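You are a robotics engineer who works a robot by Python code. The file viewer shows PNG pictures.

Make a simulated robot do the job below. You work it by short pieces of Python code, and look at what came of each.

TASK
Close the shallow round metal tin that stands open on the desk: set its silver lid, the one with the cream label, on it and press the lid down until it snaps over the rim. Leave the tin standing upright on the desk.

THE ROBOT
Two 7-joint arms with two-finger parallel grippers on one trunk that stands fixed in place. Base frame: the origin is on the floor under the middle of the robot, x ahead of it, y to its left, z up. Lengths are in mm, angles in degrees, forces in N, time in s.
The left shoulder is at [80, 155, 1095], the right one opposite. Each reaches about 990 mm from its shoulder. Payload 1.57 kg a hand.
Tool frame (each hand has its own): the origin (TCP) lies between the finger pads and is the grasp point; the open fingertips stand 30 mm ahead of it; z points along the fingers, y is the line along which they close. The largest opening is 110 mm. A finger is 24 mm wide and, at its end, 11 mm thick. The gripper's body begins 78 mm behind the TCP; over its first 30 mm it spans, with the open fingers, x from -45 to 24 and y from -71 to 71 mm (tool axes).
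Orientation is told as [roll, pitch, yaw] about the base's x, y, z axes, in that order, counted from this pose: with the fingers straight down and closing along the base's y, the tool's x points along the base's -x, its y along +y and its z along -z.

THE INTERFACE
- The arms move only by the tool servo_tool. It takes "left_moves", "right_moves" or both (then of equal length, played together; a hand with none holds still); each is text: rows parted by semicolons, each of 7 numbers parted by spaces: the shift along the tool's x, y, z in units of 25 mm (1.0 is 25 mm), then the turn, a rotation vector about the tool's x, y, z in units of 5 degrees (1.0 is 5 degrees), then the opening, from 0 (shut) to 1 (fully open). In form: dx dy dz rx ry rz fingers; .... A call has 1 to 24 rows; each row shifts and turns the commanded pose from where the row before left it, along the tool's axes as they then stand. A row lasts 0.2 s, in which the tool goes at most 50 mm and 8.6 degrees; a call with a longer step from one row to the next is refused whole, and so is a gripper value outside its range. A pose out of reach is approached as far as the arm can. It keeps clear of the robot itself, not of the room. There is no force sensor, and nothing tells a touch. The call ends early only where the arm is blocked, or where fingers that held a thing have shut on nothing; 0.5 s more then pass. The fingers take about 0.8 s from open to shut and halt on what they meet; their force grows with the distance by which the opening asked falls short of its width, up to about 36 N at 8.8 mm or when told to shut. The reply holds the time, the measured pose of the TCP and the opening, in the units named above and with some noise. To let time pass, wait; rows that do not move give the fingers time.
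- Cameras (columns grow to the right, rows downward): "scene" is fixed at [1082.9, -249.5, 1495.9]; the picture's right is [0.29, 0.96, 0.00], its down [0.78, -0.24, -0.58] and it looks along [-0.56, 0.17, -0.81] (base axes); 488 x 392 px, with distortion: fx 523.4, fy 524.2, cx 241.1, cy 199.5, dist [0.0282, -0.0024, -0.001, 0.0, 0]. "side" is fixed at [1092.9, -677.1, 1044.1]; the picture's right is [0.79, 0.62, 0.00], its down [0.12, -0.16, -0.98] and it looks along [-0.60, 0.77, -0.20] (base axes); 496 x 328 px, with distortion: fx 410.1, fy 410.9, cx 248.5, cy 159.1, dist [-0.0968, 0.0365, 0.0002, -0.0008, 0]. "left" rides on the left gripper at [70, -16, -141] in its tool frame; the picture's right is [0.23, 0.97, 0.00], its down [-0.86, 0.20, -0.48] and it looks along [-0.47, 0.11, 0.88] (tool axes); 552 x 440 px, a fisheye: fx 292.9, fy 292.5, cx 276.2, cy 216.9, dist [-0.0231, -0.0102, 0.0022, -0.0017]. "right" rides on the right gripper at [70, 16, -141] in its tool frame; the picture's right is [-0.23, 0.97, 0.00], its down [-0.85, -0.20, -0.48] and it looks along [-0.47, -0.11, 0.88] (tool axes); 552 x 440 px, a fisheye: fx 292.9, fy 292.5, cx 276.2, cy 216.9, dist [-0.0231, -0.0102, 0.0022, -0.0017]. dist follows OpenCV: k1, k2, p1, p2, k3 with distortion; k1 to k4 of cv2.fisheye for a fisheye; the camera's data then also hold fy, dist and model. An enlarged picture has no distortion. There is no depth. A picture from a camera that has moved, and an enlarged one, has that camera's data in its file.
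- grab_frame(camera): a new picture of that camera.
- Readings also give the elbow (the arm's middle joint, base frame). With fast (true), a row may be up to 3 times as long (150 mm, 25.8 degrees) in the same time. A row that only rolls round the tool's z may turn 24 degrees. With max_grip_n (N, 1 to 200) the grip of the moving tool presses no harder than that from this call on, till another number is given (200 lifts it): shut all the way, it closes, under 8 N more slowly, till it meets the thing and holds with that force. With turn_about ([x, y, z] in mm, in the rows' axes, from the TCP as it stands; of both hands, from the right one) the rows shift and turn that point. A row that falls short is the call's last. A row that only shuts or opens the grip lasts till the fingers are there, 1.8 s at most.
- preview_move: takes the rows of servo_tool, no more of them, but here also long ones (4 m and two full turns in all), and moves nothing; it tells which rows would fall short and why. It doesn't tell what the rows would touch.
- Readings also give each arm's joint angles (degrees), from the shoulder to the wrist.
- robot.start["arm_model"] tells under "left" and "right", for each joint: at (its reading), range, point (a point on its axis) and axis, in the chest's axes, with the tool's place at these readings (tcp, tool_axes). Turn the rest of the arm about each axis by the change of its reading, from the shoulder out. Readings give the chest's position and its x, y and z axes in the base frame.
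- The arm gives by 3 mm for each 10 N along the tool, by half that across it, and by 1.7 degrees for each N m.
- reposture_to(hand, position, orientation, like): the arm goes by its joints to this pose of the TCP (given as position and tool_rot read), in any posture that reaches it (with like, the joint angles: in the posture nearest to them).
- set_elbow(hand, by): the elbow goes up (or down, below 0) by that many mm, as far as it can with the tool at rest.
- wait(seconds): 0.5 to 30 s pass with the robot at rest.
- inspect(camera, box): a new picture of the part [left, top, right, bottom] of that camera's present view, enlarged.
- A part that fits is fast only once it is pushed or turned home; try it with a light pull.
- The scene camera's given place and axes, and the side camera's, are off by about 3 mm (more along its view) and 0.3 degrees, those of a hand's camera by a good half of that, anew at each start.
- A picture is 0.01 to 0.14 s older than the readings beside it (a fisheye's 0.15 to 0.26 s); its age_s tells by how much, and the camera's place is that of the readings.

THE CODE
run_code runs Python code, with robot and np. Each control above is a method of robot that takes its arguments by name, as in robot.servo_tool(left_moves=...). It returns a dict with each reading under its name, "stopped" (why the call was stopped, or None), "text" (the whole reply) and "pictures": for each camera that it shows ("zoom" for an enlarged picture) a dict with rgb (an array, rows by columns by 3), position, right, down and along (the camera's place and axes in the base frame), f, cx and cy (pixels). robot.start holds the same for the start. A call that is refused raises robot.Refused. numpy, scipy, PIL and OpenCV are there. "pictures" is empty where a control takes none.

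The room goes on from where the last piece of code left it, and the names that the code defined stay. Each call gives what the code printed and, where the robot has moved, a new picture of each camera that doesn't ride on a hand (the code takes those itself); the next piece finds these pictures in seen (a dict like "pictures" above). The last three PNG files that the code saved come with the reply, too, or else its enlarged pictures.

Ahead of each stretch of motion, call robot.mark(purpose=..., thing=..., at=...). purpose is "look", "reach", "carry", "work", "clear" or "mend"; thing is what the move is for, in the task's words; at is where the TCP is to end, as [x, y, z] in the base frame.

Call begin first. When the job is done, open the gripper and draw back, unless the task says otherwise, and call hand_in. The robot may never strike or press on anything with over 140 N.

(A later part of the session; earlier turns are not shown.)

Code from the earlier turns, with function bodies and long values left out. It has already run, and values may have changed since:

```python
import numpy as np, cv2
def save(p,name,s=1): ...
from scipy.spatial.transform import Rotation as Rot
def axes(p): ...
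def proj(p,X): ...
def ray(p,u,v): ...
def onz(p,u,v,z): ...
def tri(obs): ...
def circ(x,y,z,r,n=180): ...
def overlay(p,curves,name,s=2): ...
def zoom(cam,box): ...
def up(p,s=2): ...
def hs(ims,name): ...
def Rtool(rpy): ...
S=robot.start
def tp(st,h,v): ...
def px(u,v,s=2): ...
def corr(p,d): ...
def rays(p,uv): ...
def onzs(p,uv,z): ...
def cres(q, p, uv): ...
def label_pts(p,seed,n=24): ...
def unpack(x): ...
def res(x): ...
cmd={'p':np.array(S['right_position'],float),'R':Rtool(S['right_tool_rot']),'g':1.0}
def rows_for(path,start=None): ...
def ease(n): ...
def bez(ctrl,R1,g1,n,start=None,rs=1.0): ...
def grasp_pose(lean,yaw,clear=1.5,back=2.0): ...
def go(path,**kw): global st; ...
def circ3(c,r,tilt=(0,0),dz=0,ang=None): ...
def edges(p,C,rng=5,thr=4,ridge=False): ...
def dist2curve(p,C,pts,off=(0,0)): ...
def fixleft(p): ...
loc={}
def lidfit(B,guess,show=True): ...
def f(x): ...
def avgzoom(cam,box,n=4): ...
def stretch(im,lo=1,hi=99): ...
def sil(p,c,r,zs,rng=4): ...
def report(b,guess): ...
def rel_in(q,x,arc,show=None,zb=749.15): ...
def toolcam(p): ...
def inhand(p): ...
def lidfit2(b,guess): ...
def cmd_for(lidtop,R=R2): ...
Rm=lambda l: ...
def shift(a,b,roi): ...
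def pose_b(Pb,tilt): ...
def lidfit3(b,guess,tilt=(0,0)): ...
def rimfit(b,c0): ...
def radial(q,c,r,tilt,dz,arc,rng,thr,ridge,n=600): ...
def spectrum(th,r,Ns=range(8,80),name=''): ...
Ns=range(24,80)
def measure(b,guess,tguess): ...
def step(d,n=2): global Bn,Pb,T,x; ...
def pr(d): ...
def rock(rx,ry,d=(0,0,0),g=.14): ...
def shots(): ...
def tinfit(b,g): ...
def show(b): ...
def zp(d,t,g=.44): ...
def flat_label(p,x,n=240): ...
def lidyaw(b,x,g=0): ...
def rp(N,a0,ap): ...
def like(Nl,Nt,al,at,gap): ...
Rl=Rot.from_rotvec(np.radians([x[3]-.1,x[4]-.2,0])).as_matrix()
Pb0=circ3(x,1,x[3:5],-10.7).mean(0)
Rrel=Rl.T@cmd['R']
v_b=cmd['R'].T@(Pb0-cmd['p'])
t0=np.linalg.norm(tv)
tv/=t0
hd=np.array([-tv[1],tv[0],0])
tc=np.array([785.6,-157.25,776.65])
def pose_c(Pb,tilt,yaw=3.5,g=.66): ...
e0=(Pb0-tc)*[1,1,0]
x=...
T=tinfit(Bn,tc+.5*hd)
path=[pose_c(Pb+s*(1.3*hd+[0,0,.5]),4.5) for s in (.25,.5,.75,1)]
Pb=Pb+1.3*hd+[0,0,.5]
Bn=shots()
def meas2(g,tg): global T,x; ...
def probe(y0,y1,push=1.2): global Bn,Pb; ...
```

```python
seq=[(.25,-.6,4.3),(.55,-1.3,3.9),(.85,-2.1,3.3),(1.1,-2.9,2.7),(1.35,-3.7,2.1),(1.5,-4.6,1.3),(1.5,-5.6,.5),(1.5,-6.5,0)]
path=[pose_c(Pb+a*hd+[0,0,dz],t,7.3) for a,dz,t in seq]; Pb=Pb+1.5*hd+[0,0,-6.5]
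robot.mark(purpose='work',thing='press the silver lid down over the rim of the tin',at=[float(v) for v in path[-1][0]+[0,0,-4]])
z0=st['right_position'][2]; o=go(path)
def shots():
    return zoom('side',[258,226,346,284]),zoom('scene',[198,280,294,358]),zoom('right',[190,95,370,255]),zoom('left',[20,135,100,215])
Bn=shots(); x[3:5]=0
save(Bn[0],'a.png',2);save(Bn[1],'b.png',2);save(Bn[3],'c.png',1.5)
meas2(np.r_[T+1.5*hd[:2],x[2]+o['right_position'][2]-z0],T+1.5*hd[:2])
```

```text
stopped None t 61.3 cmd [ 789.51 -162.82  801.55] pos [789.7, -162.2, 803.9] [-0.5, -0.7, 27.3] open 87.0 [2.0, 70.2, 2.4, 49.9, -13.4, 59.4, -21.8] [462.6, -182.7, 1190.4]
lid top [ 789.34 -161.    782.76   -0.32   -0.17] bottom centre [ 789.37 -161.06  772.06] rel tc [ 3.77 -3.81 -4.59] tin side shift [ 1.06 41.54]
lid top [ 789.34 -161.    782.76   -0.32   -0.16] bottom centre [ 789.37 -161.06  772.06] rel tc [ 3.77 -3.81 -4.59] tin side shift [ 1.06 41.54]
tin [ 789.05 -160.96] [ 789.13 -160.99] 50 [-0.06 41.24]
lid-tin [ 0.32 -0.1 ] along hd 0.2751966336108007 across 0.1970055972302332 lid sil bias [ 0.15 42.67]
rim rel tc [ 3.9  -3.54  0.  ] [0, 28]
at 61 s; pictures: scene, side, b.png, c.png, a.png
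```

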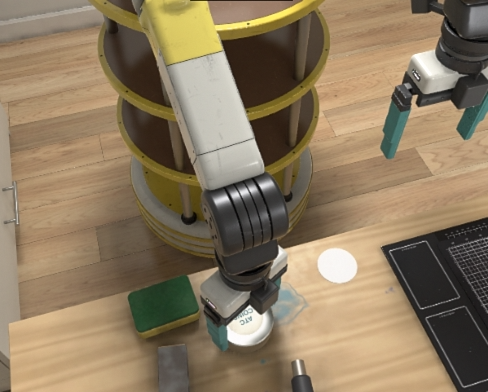

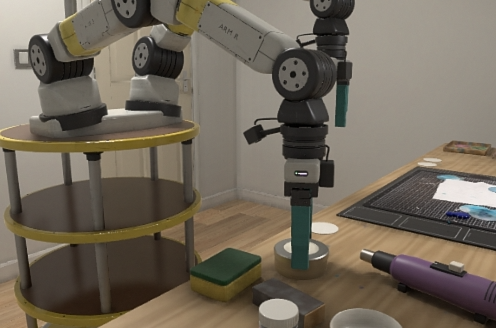

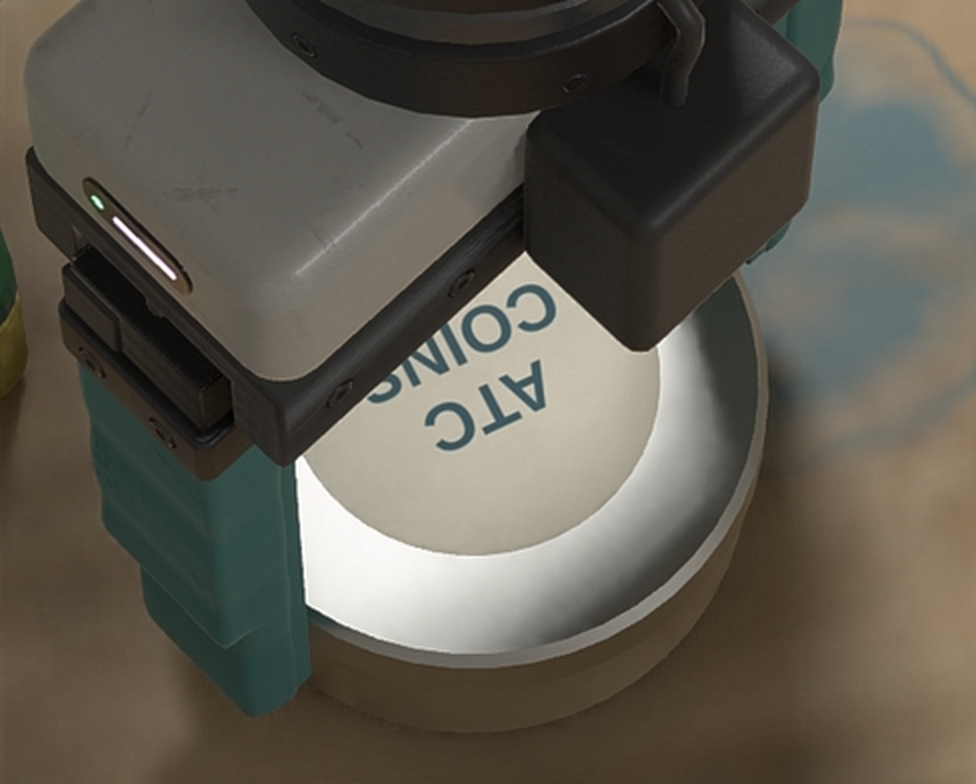

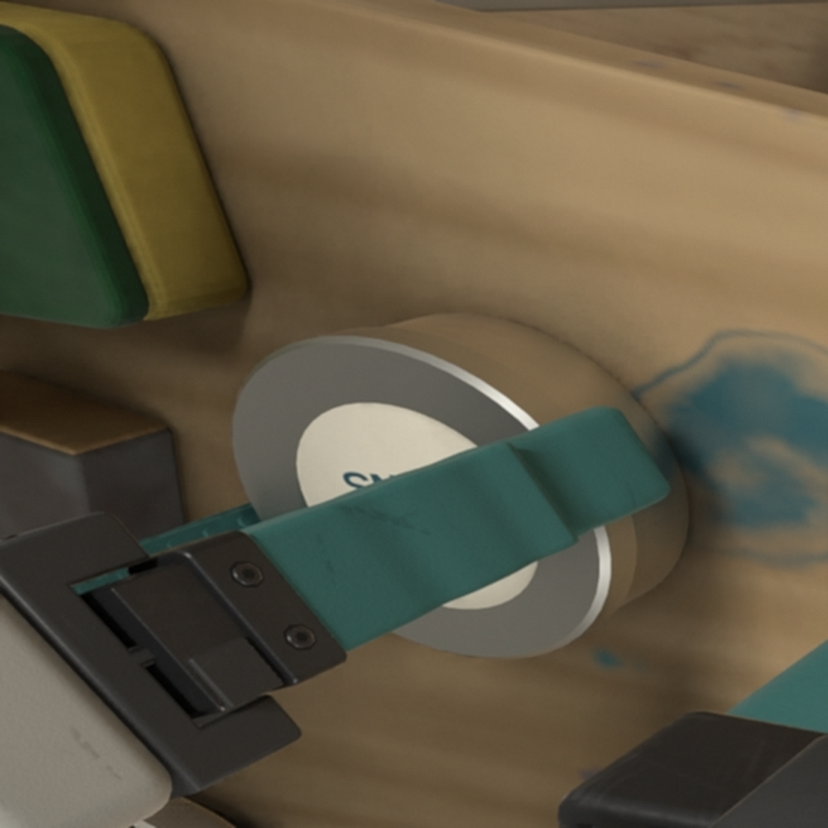

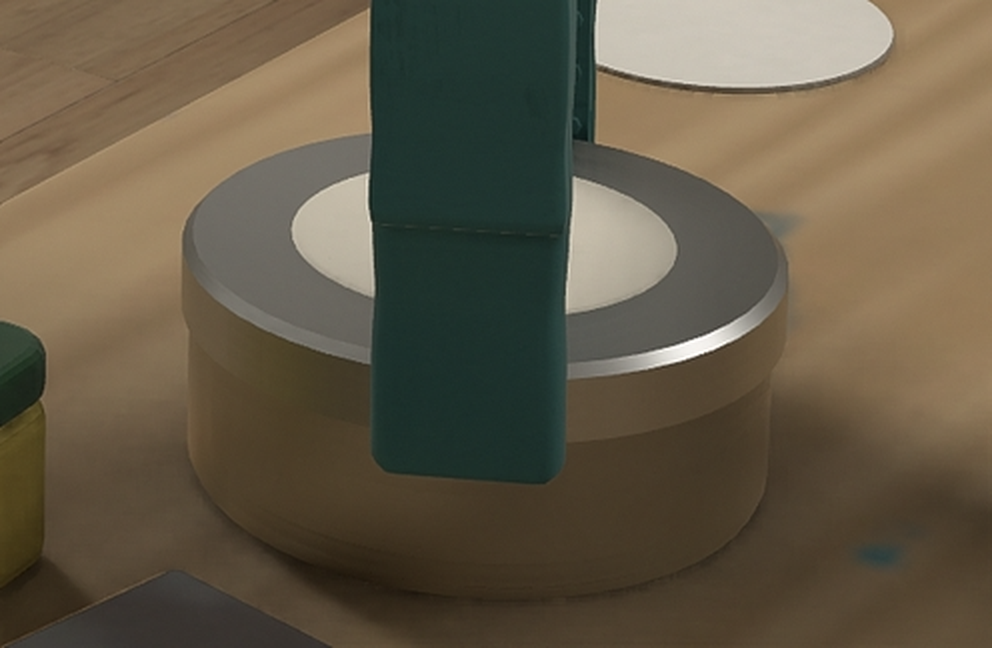

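```python
P1=Pb.copy()
def pd(d): return pose_c(P1+[-.2*max(0,d-4),0,-d],-.3,7.3)
robot.mark(purpose='work',thing='press the silver lid down until it snaps over the rim',at=[789.5,-162.2,799.0])
z0=st['right_position'][2]; o=go([pd(d) for d in (1.5,4,7,10,13,15.5,17,17)])
Bn=shots()
save(Bn[1],'b.png',2)
meas2(np.r_[x[:2],x[2]+o['right_position'][2]-z0],T)
```

```text
stopped None t 62.9 cmd [ 787.01 -162.94  784.54] pos [790.2, -162.7, 796.4] [0.0, -1.2, 26.9] open 86.8 [2.5, 70.9, 2.6, 49.5, -13.1, 58.8, -22.0] [462.2, -184.1, 1183.5]
lid top [ 789.82 -161.    779.3    -0.24    0.1 ] bottom centre [ 789.8  -161.04  768.6 ] rel tc [ 4.2  -3.79 -8.05] tin side shift [ 1.44 41.12]
lid top [ 789.82 -160.97  779.35    0.02    0.13] bottom centre [ 789.79 -160.97  768.65] rel tc [ 4.19 -3.72 -8.  ] tin side shift [ 1.44 41.12]
tin [ 789.91 -160.89] [ 790.01 -160.92] 52 [-0.07 41.21]
lid-tin [-0.11 -0.08] along hd -0.003906278746505216 across -0.1394321605805116 lid sil bias [ 0.07 42.65]
rim rel tc [ 3.92 -3.23  0.  ] [13, 24]
at 63 s; pictures: scene, side, b.png, a.png
```

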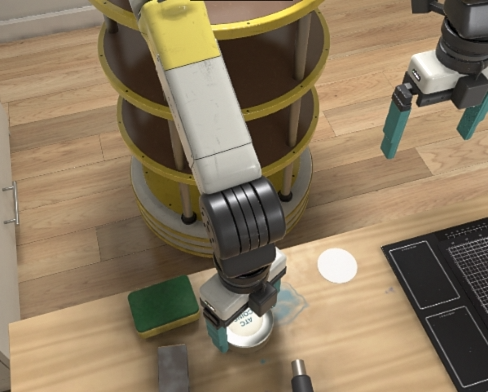

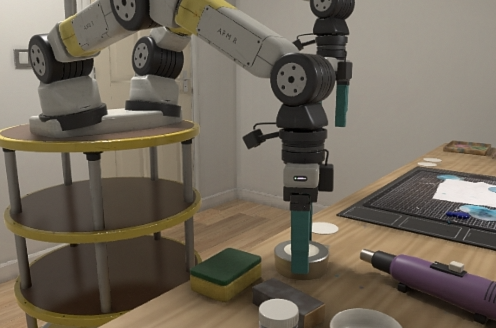

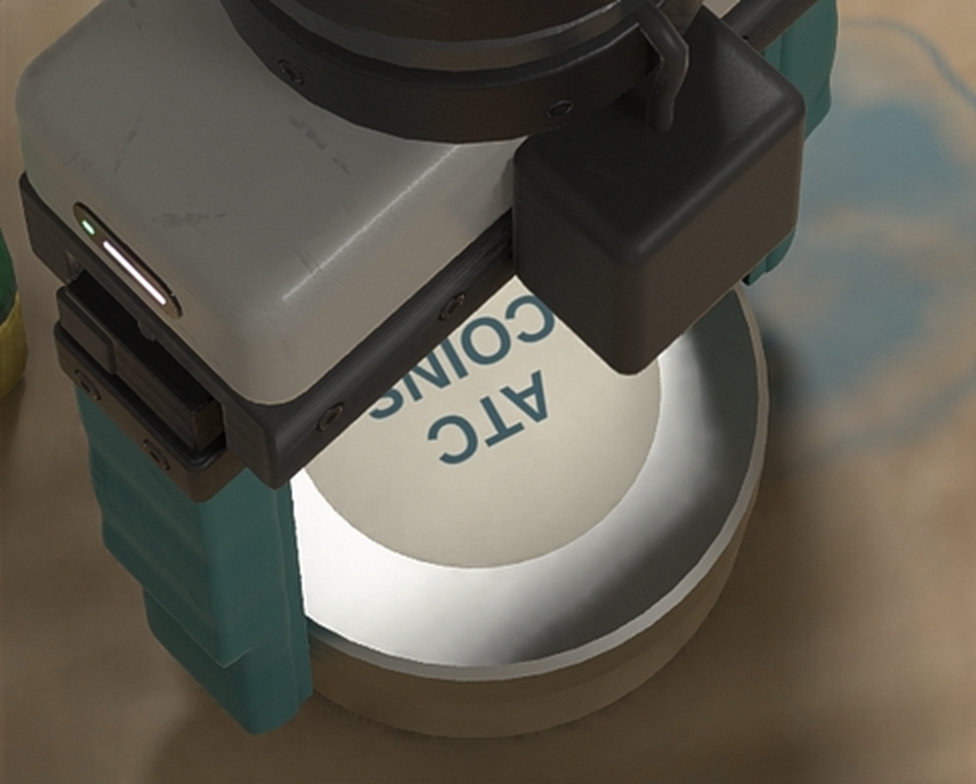

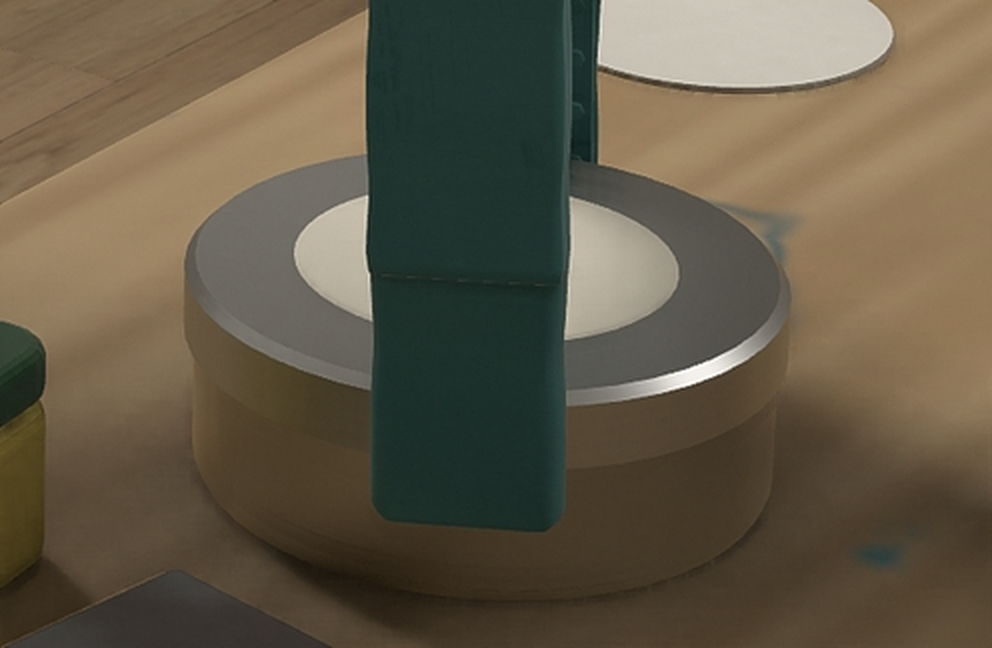

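```python
B_home=Bn
P2=P1+[-2.6,0,-17]; P3=P1+[.3,0,-3.2]
robot.mark(purpose='work',thing='try the silver lid with a light pull',at=[790.0,-162.5,800.5])
o=go([pose_c(P1+[dx,0,dz],-.3,7.3) for dx,dz in ((-2.2,-15.5),(-1.2,-12),(0,-8),(.3,-5),(.3,-3.2))])
Bn=shots()
x=lidfit3(Bn,x[:3]+[0,0,4],(0,0)); x=lidfit3(Bn,x[:3],x[3:5])
hs([up(B_home[0]),up(Bn[0])],'a.png'); hs([up(B_home[3],1.5),up(Bn[3],1.5)],'b.png')
```

```text
stopped None t 64.2 cmd [ 789.91 -162.94  798.34] pos [789.6, -161.4, 800.1] [0.0, -0.6, 27.4] open 86.4 [2.4, 70.7, 2.6, 49.2, -13.1, 59.7, -22.3] [463.9, -183.1, 1183.3]
lid top [ 789.45 -161.31  782.87   -0.05    0.52] bottom centre [ 789.35 -161.31  772.17] rel tc [ 3.75 -4.06 -4.48] tin side shift [ 1.29 41.55]
lid top [ 789.45 -161.3   782.87   -0.03    0.52] bottom centre [ 789.35 -161.31  772.17] rel tc [ 3.75 -4.06 -4.48] tin side shift [ 1.29 41.55]
at 64 s; pictures: scene, side, a.png, b.png
```

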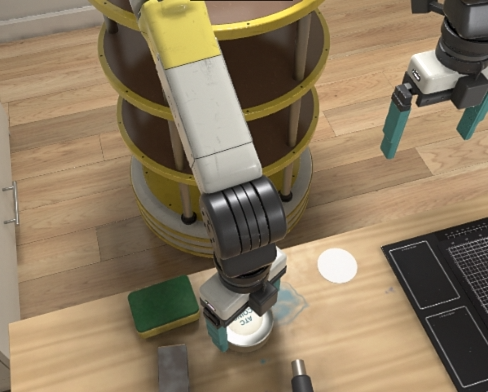

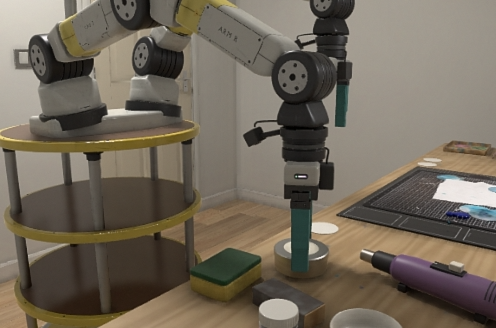

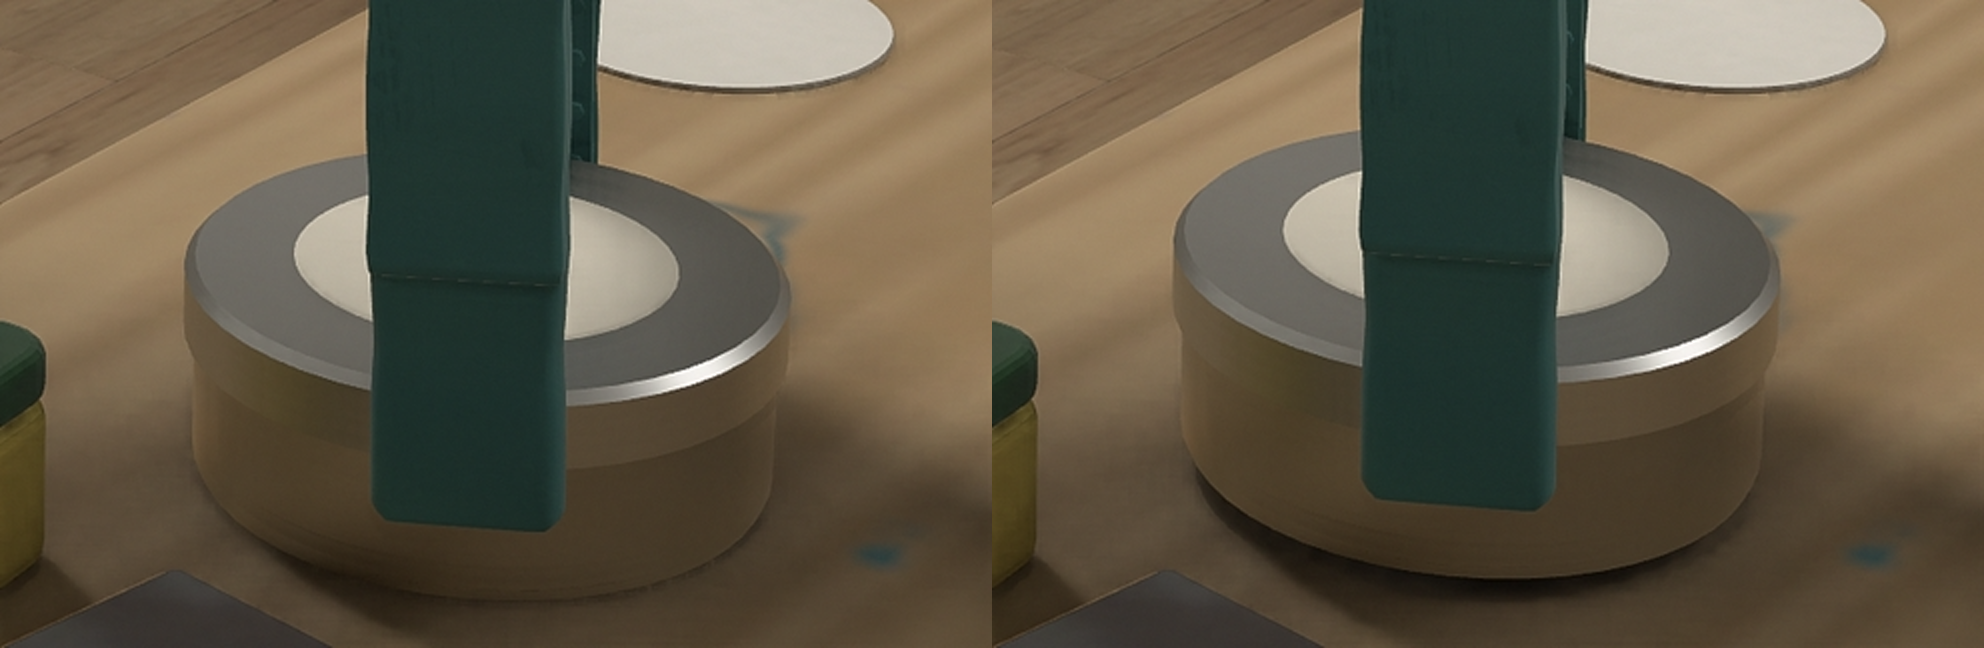

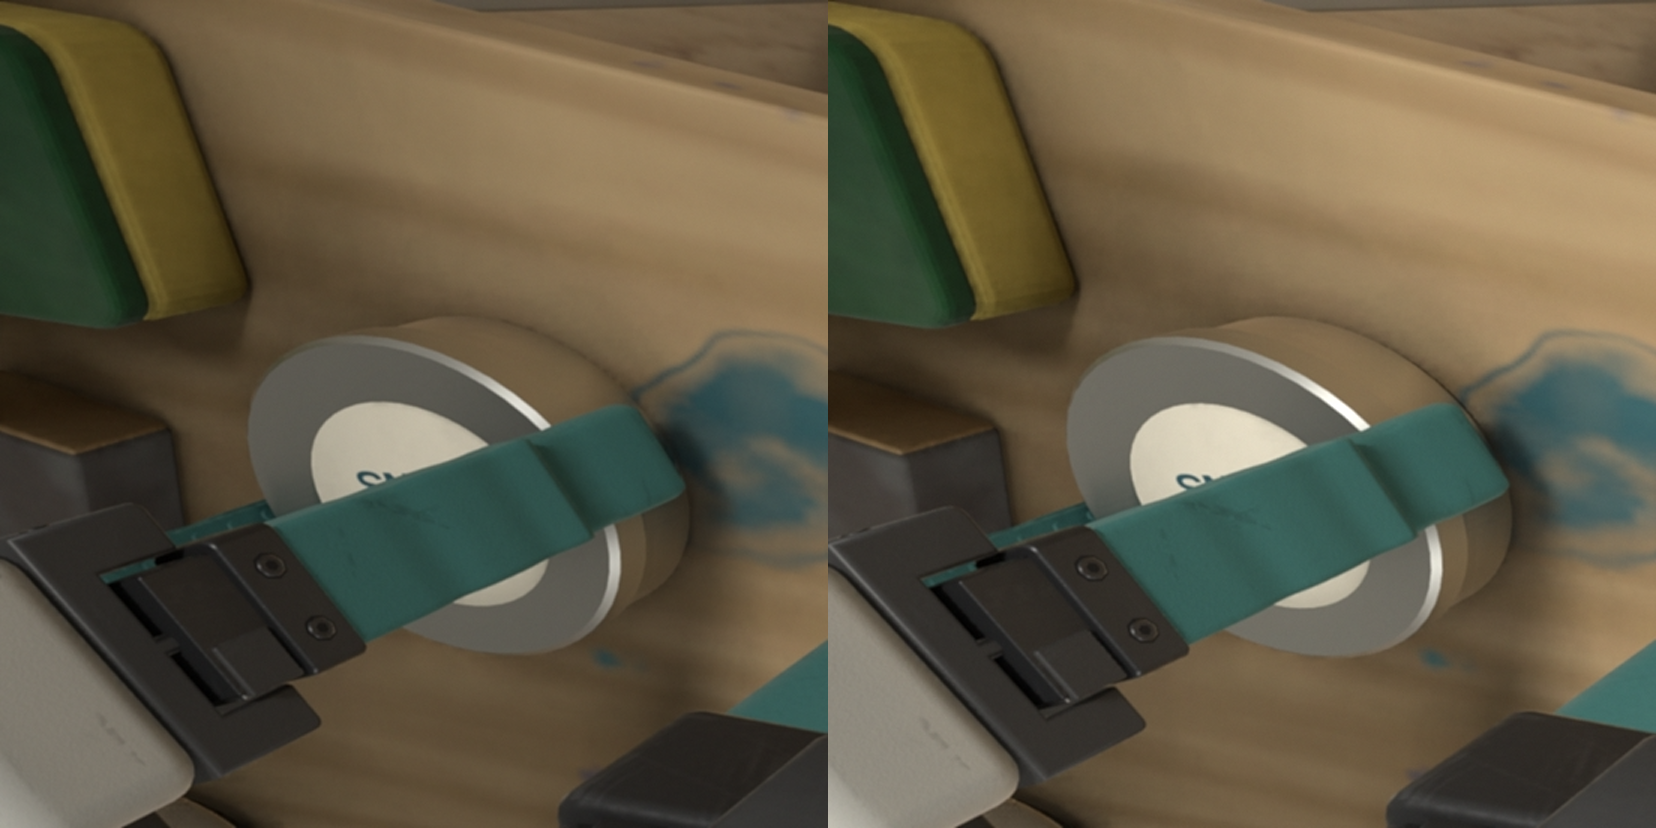

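```python
print(lidyaw(Bn,x,9))
p0=cmd['p'].copy(); Rc=cmd['R'].copy(); R4=Rtool([0,-.1,27])
robot.mark(purpose='carry',thing='set the closed tin upright on the desk',at=[789.6,-162.0,796.5])
o=go([(p0+[0,0,-d],Rc,.66) for d in (1.2,3,4.2)]+[(p0+[0,0,-4.2],Rc,.9)])
Bn=shots(); x=lidfit3(Bn,np.r_[x[:2],779.5],(0,0)); x=lidfit3(Bn,x[:3],x[3:5])
p_t=np.array([x[0]+.4,x[1]-1.4,x[2]+30+3-1.6])
robot.mark(purpose='reach',thing='top of the silver lid, to press it home',at=[float(v) for v in p_t])
path=[(p0+[0,0,-1],Rc,.9),(p0+[0,0,6],Rc,.9),(p_t+[0,0,0],R4,.9),(p_t+[0,0,3],R4,.9),(p_t+[0,0,3.3],R4,.6),(p_t+[0,0,2.7],R4,.3),(p_t+[0,0,1.8],R4,.3),(p_t+[0,0,.8],R4,.3),(p_t,R4,.3)]
o=go(path)
Bn=shots(); x=lidfit3(Bn,x[:3],x[3:5]); B_pre=Bn
save(Bn[0],'a.png',2)
```

```text
(11.75, 0.717)
stopped None t 65.6 cmd [ 789.91 -162.94  794.14] pos [791.4, -162.3, 793.9] [0.0, -0.6, 27.4] open 99.6 [2.5, 71.1, 2.6, 49.0, -13.1, 59.4, -22.3] [464.3, -182.3, 1183.8]
lid top [ 789.78 -161.41  779.63   -0.01    0.16] bottom centre [ 789.75 -161.42  768.93] rel tc [ 4.15 -4.17 -7.72] tin side shift [ 1.13 41.13]
lid top [ 789.78 -161.41  779.63   -0.01    0.16] bottom centre [ 789.75 -161.41  768.93] rel tc [ 4.15 -4.16 -7.72] tin side shift [ 1.13 41.13]
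stopped None t 68.6 cmd [ 790.18 -162.81  811.03] pos [790.9, -162.1, 814.1] [-0.2, -0.1, 26.8] open 33.4 [1.8, 69.7, 2.3, 49.1, -13.1, 61.2, -21.5] [461.3, -182.4, 1190.5]
lid top [ 789.79 -161.25  779.53   -0.04    0.12] bottom centre [ 789.77 -161.26  768.83] rel tc [ 4.17 -4.01 -7.82] tin side shift [ 1.48 41.5 ]
at 69 s; pictures: scene, side, a.png
```

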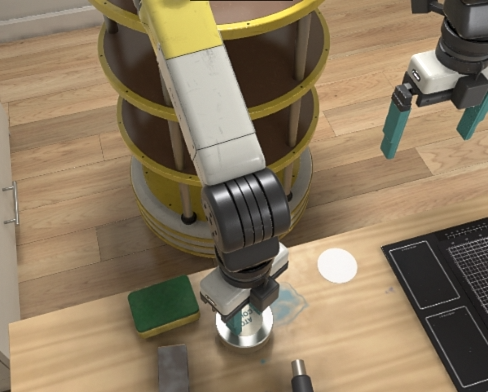

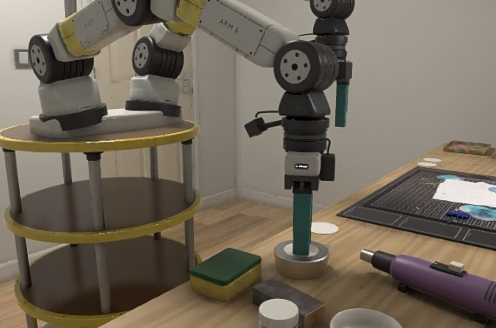

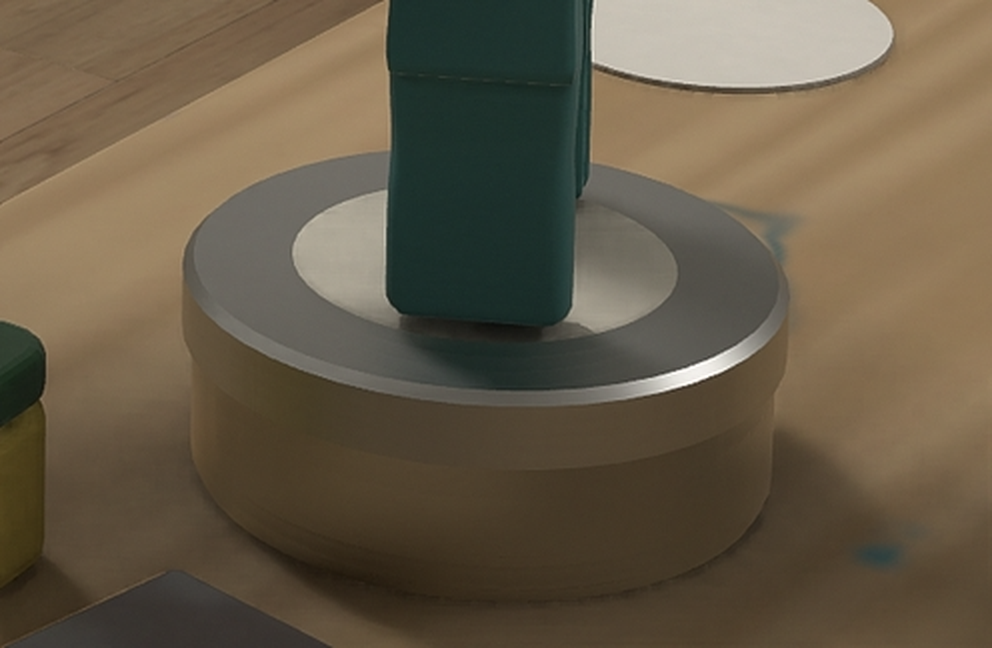

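```python
def pr(d): return p_t+[-.24*max(0,d-3.5),0,-d]
robot.mark(purpose='work',thing='press the silver lid fully home on the tin',at=[790.3,-162.3,809.5])
o=go([(pr(d),R4,.3) for d in (2,5,9.5,14,18,21,22.5)])
Bn=shots(); x=lidfit3(Bn,x[:3],x[3:5]); x=lidfit3(Bn,x[:3],x[3:5])
save(Bn[0],'a.png',2)
```

```text
stopped None t 70.2 cmd [ 785.62 -162.81  788.53] pos [789.5, -161.6, 810.8] [-0.3, -0.6, 26.7] open 33.6 [2.1, 70.2, 2.4, 48.9, -13.0, 60.5, -21.7] [463.9, -181.3, 1189.6]
lid top [ 789.68 -160.97  779.08   -0.01    0.06] bottom centre [ 789.67 -160.97  768.38] rel tc [ 4.07 -3.72 -8.27] tin side shift [ 1.52 41.46]
lid top [ 789.68 -160.97  779.08   -0.02    0.07] bottom centre [ 789.67 -160.97  768.38] rel tc [ 4.07 -3.72 -8.27] tin side shift [ 1.52 41.46]
at 70 s; pictures: scene, side, a.png
```

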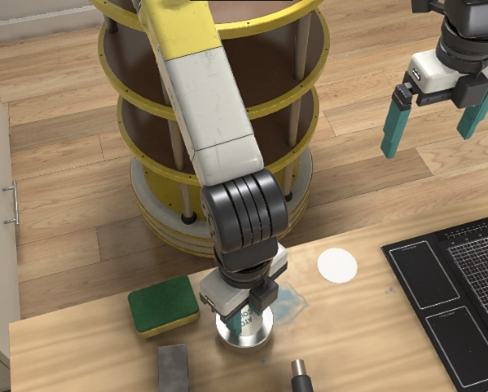

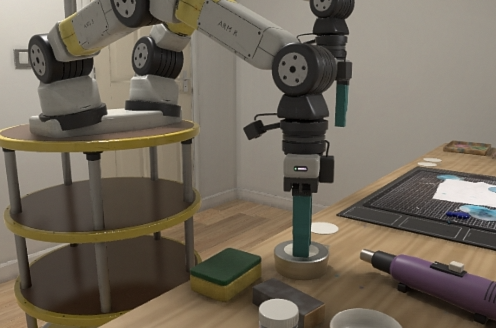

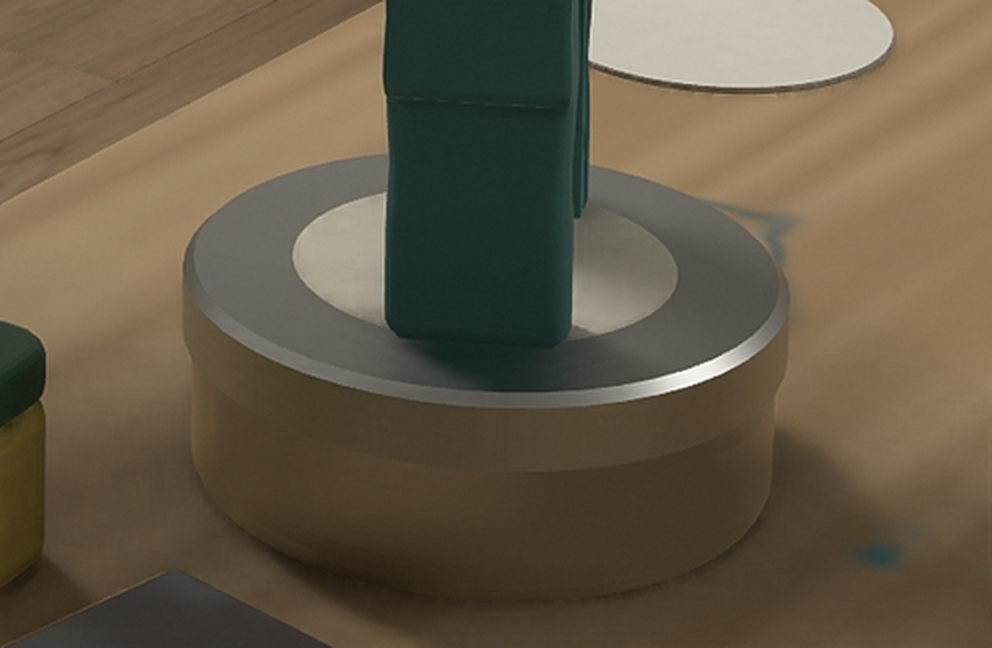

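```python
end=np.array([725.,-175.,935.])
robot.mark(purpose='clear',thing='closed round tin',at=end.tolist())
path=[(pr(d),R4,.3) for d in (20,14,6,-4)]+[(p_t+d,R4,g) for d,g in (([-1,0,20],.45),([-9,-2,42],.7),([-24,-5,68],1),([-42,-8,94],1),([-57,-11,113],1))]+[(end,R4,1.)]
o=go(path)
Bn=shots(); x=lidfit3(Bn,x[:3]+[0,0,.5],(0,0)); x,T=measure(Bn,x[:3],x[:2]); print(lidyaw(Bn,x,11))
hs([up(Bn[0]),up(Bn[1])],'a.png')
sc=robot.grab_frame(camera='scene')['pictures']['scene']; sd=robot.grab_frame(camera='side')['pictures']['side']; L1=robot.grab_frame(camera='left')['pictures']['left']
hs([up(S['pictures']['scene'],1.6),up(sc,1.6)],'b.png'); hs([up(S['pictures']['side'],1.6),up(sd,1.6)],'c.png')
```

```text
stopped None t 72.7 cmd [ 725. -175.  935.] pos [725.4, -174.7, 936.9] [-0.1, -0.1, 27.2] open 109.4 [1.9, 48.5, 2.4, 71.5, -12.8, 60.1, -21.2] [394.9, -202.0, 1322.3]
lid top [ 789.9  -161.5   779.6     0.04    0.13] bottom centre [ 789.87 -161.49  768.9 ] rel tc [ 4.27 -4.24 -7.75] tin side shift [ 1.52 41.46]
lid [ 789.87 -161.52  779.56    0.06    0.25   26.99   41.05] gap -7.79 | tin [ 789.85 -161.3 ] 63 | fit lid-tin [ 0.03 -0.22] | sil lid-tin [ 0.25 -0.29] | vs rim [-0.03 -0.02]
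(11.63, 0.968)
at 73 s; pictures: scene, side, a.png, b.png, c.png
```

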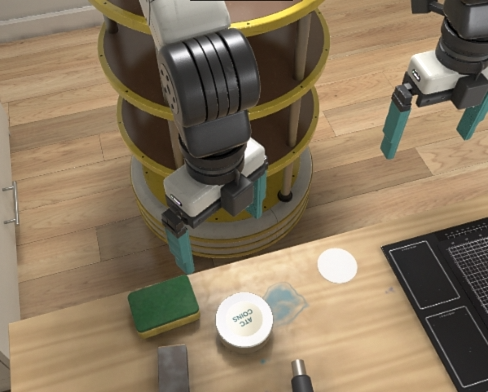

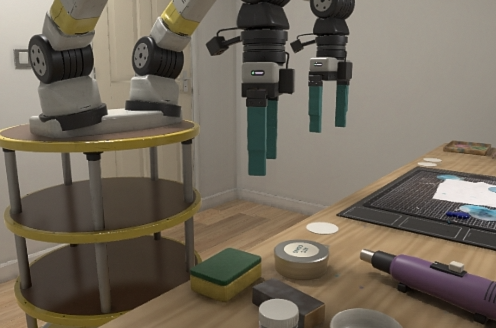

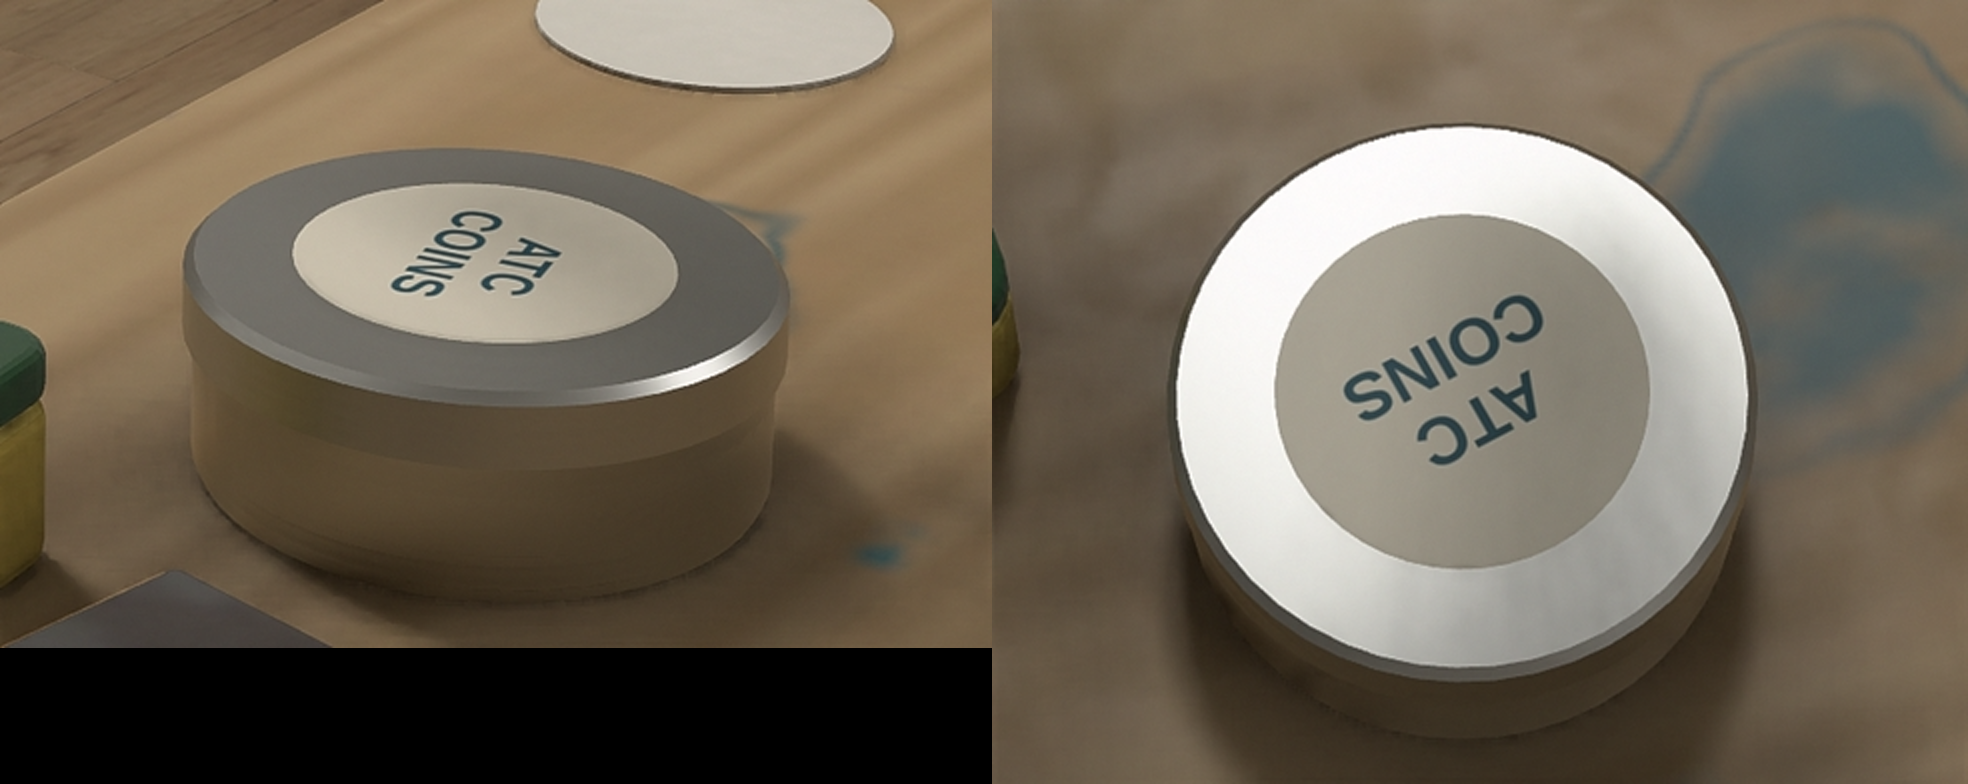

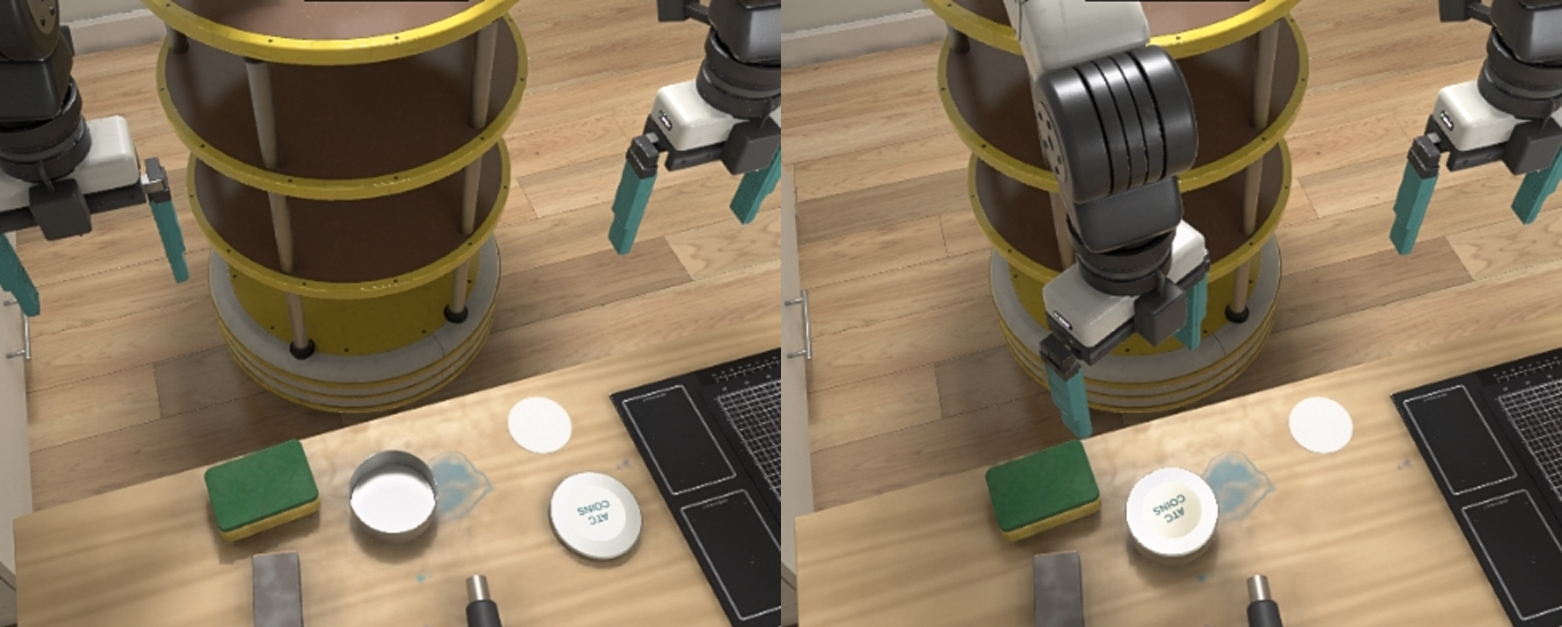

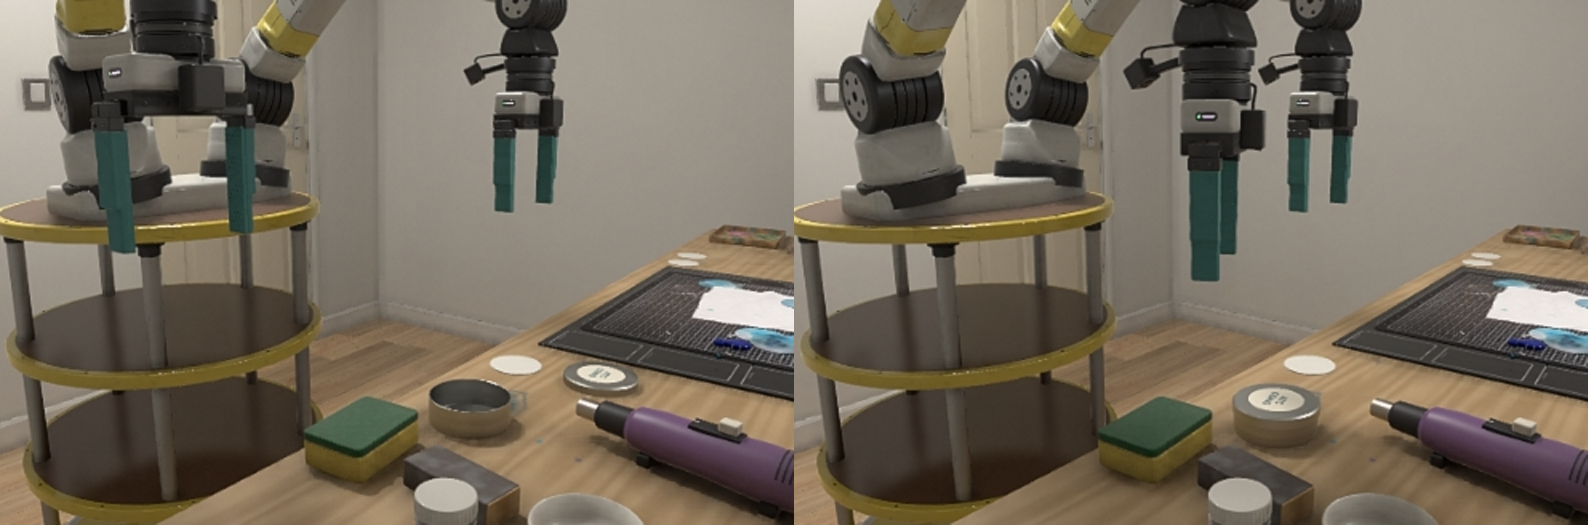

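Request:
hand_in()

```text
Handed in.
```

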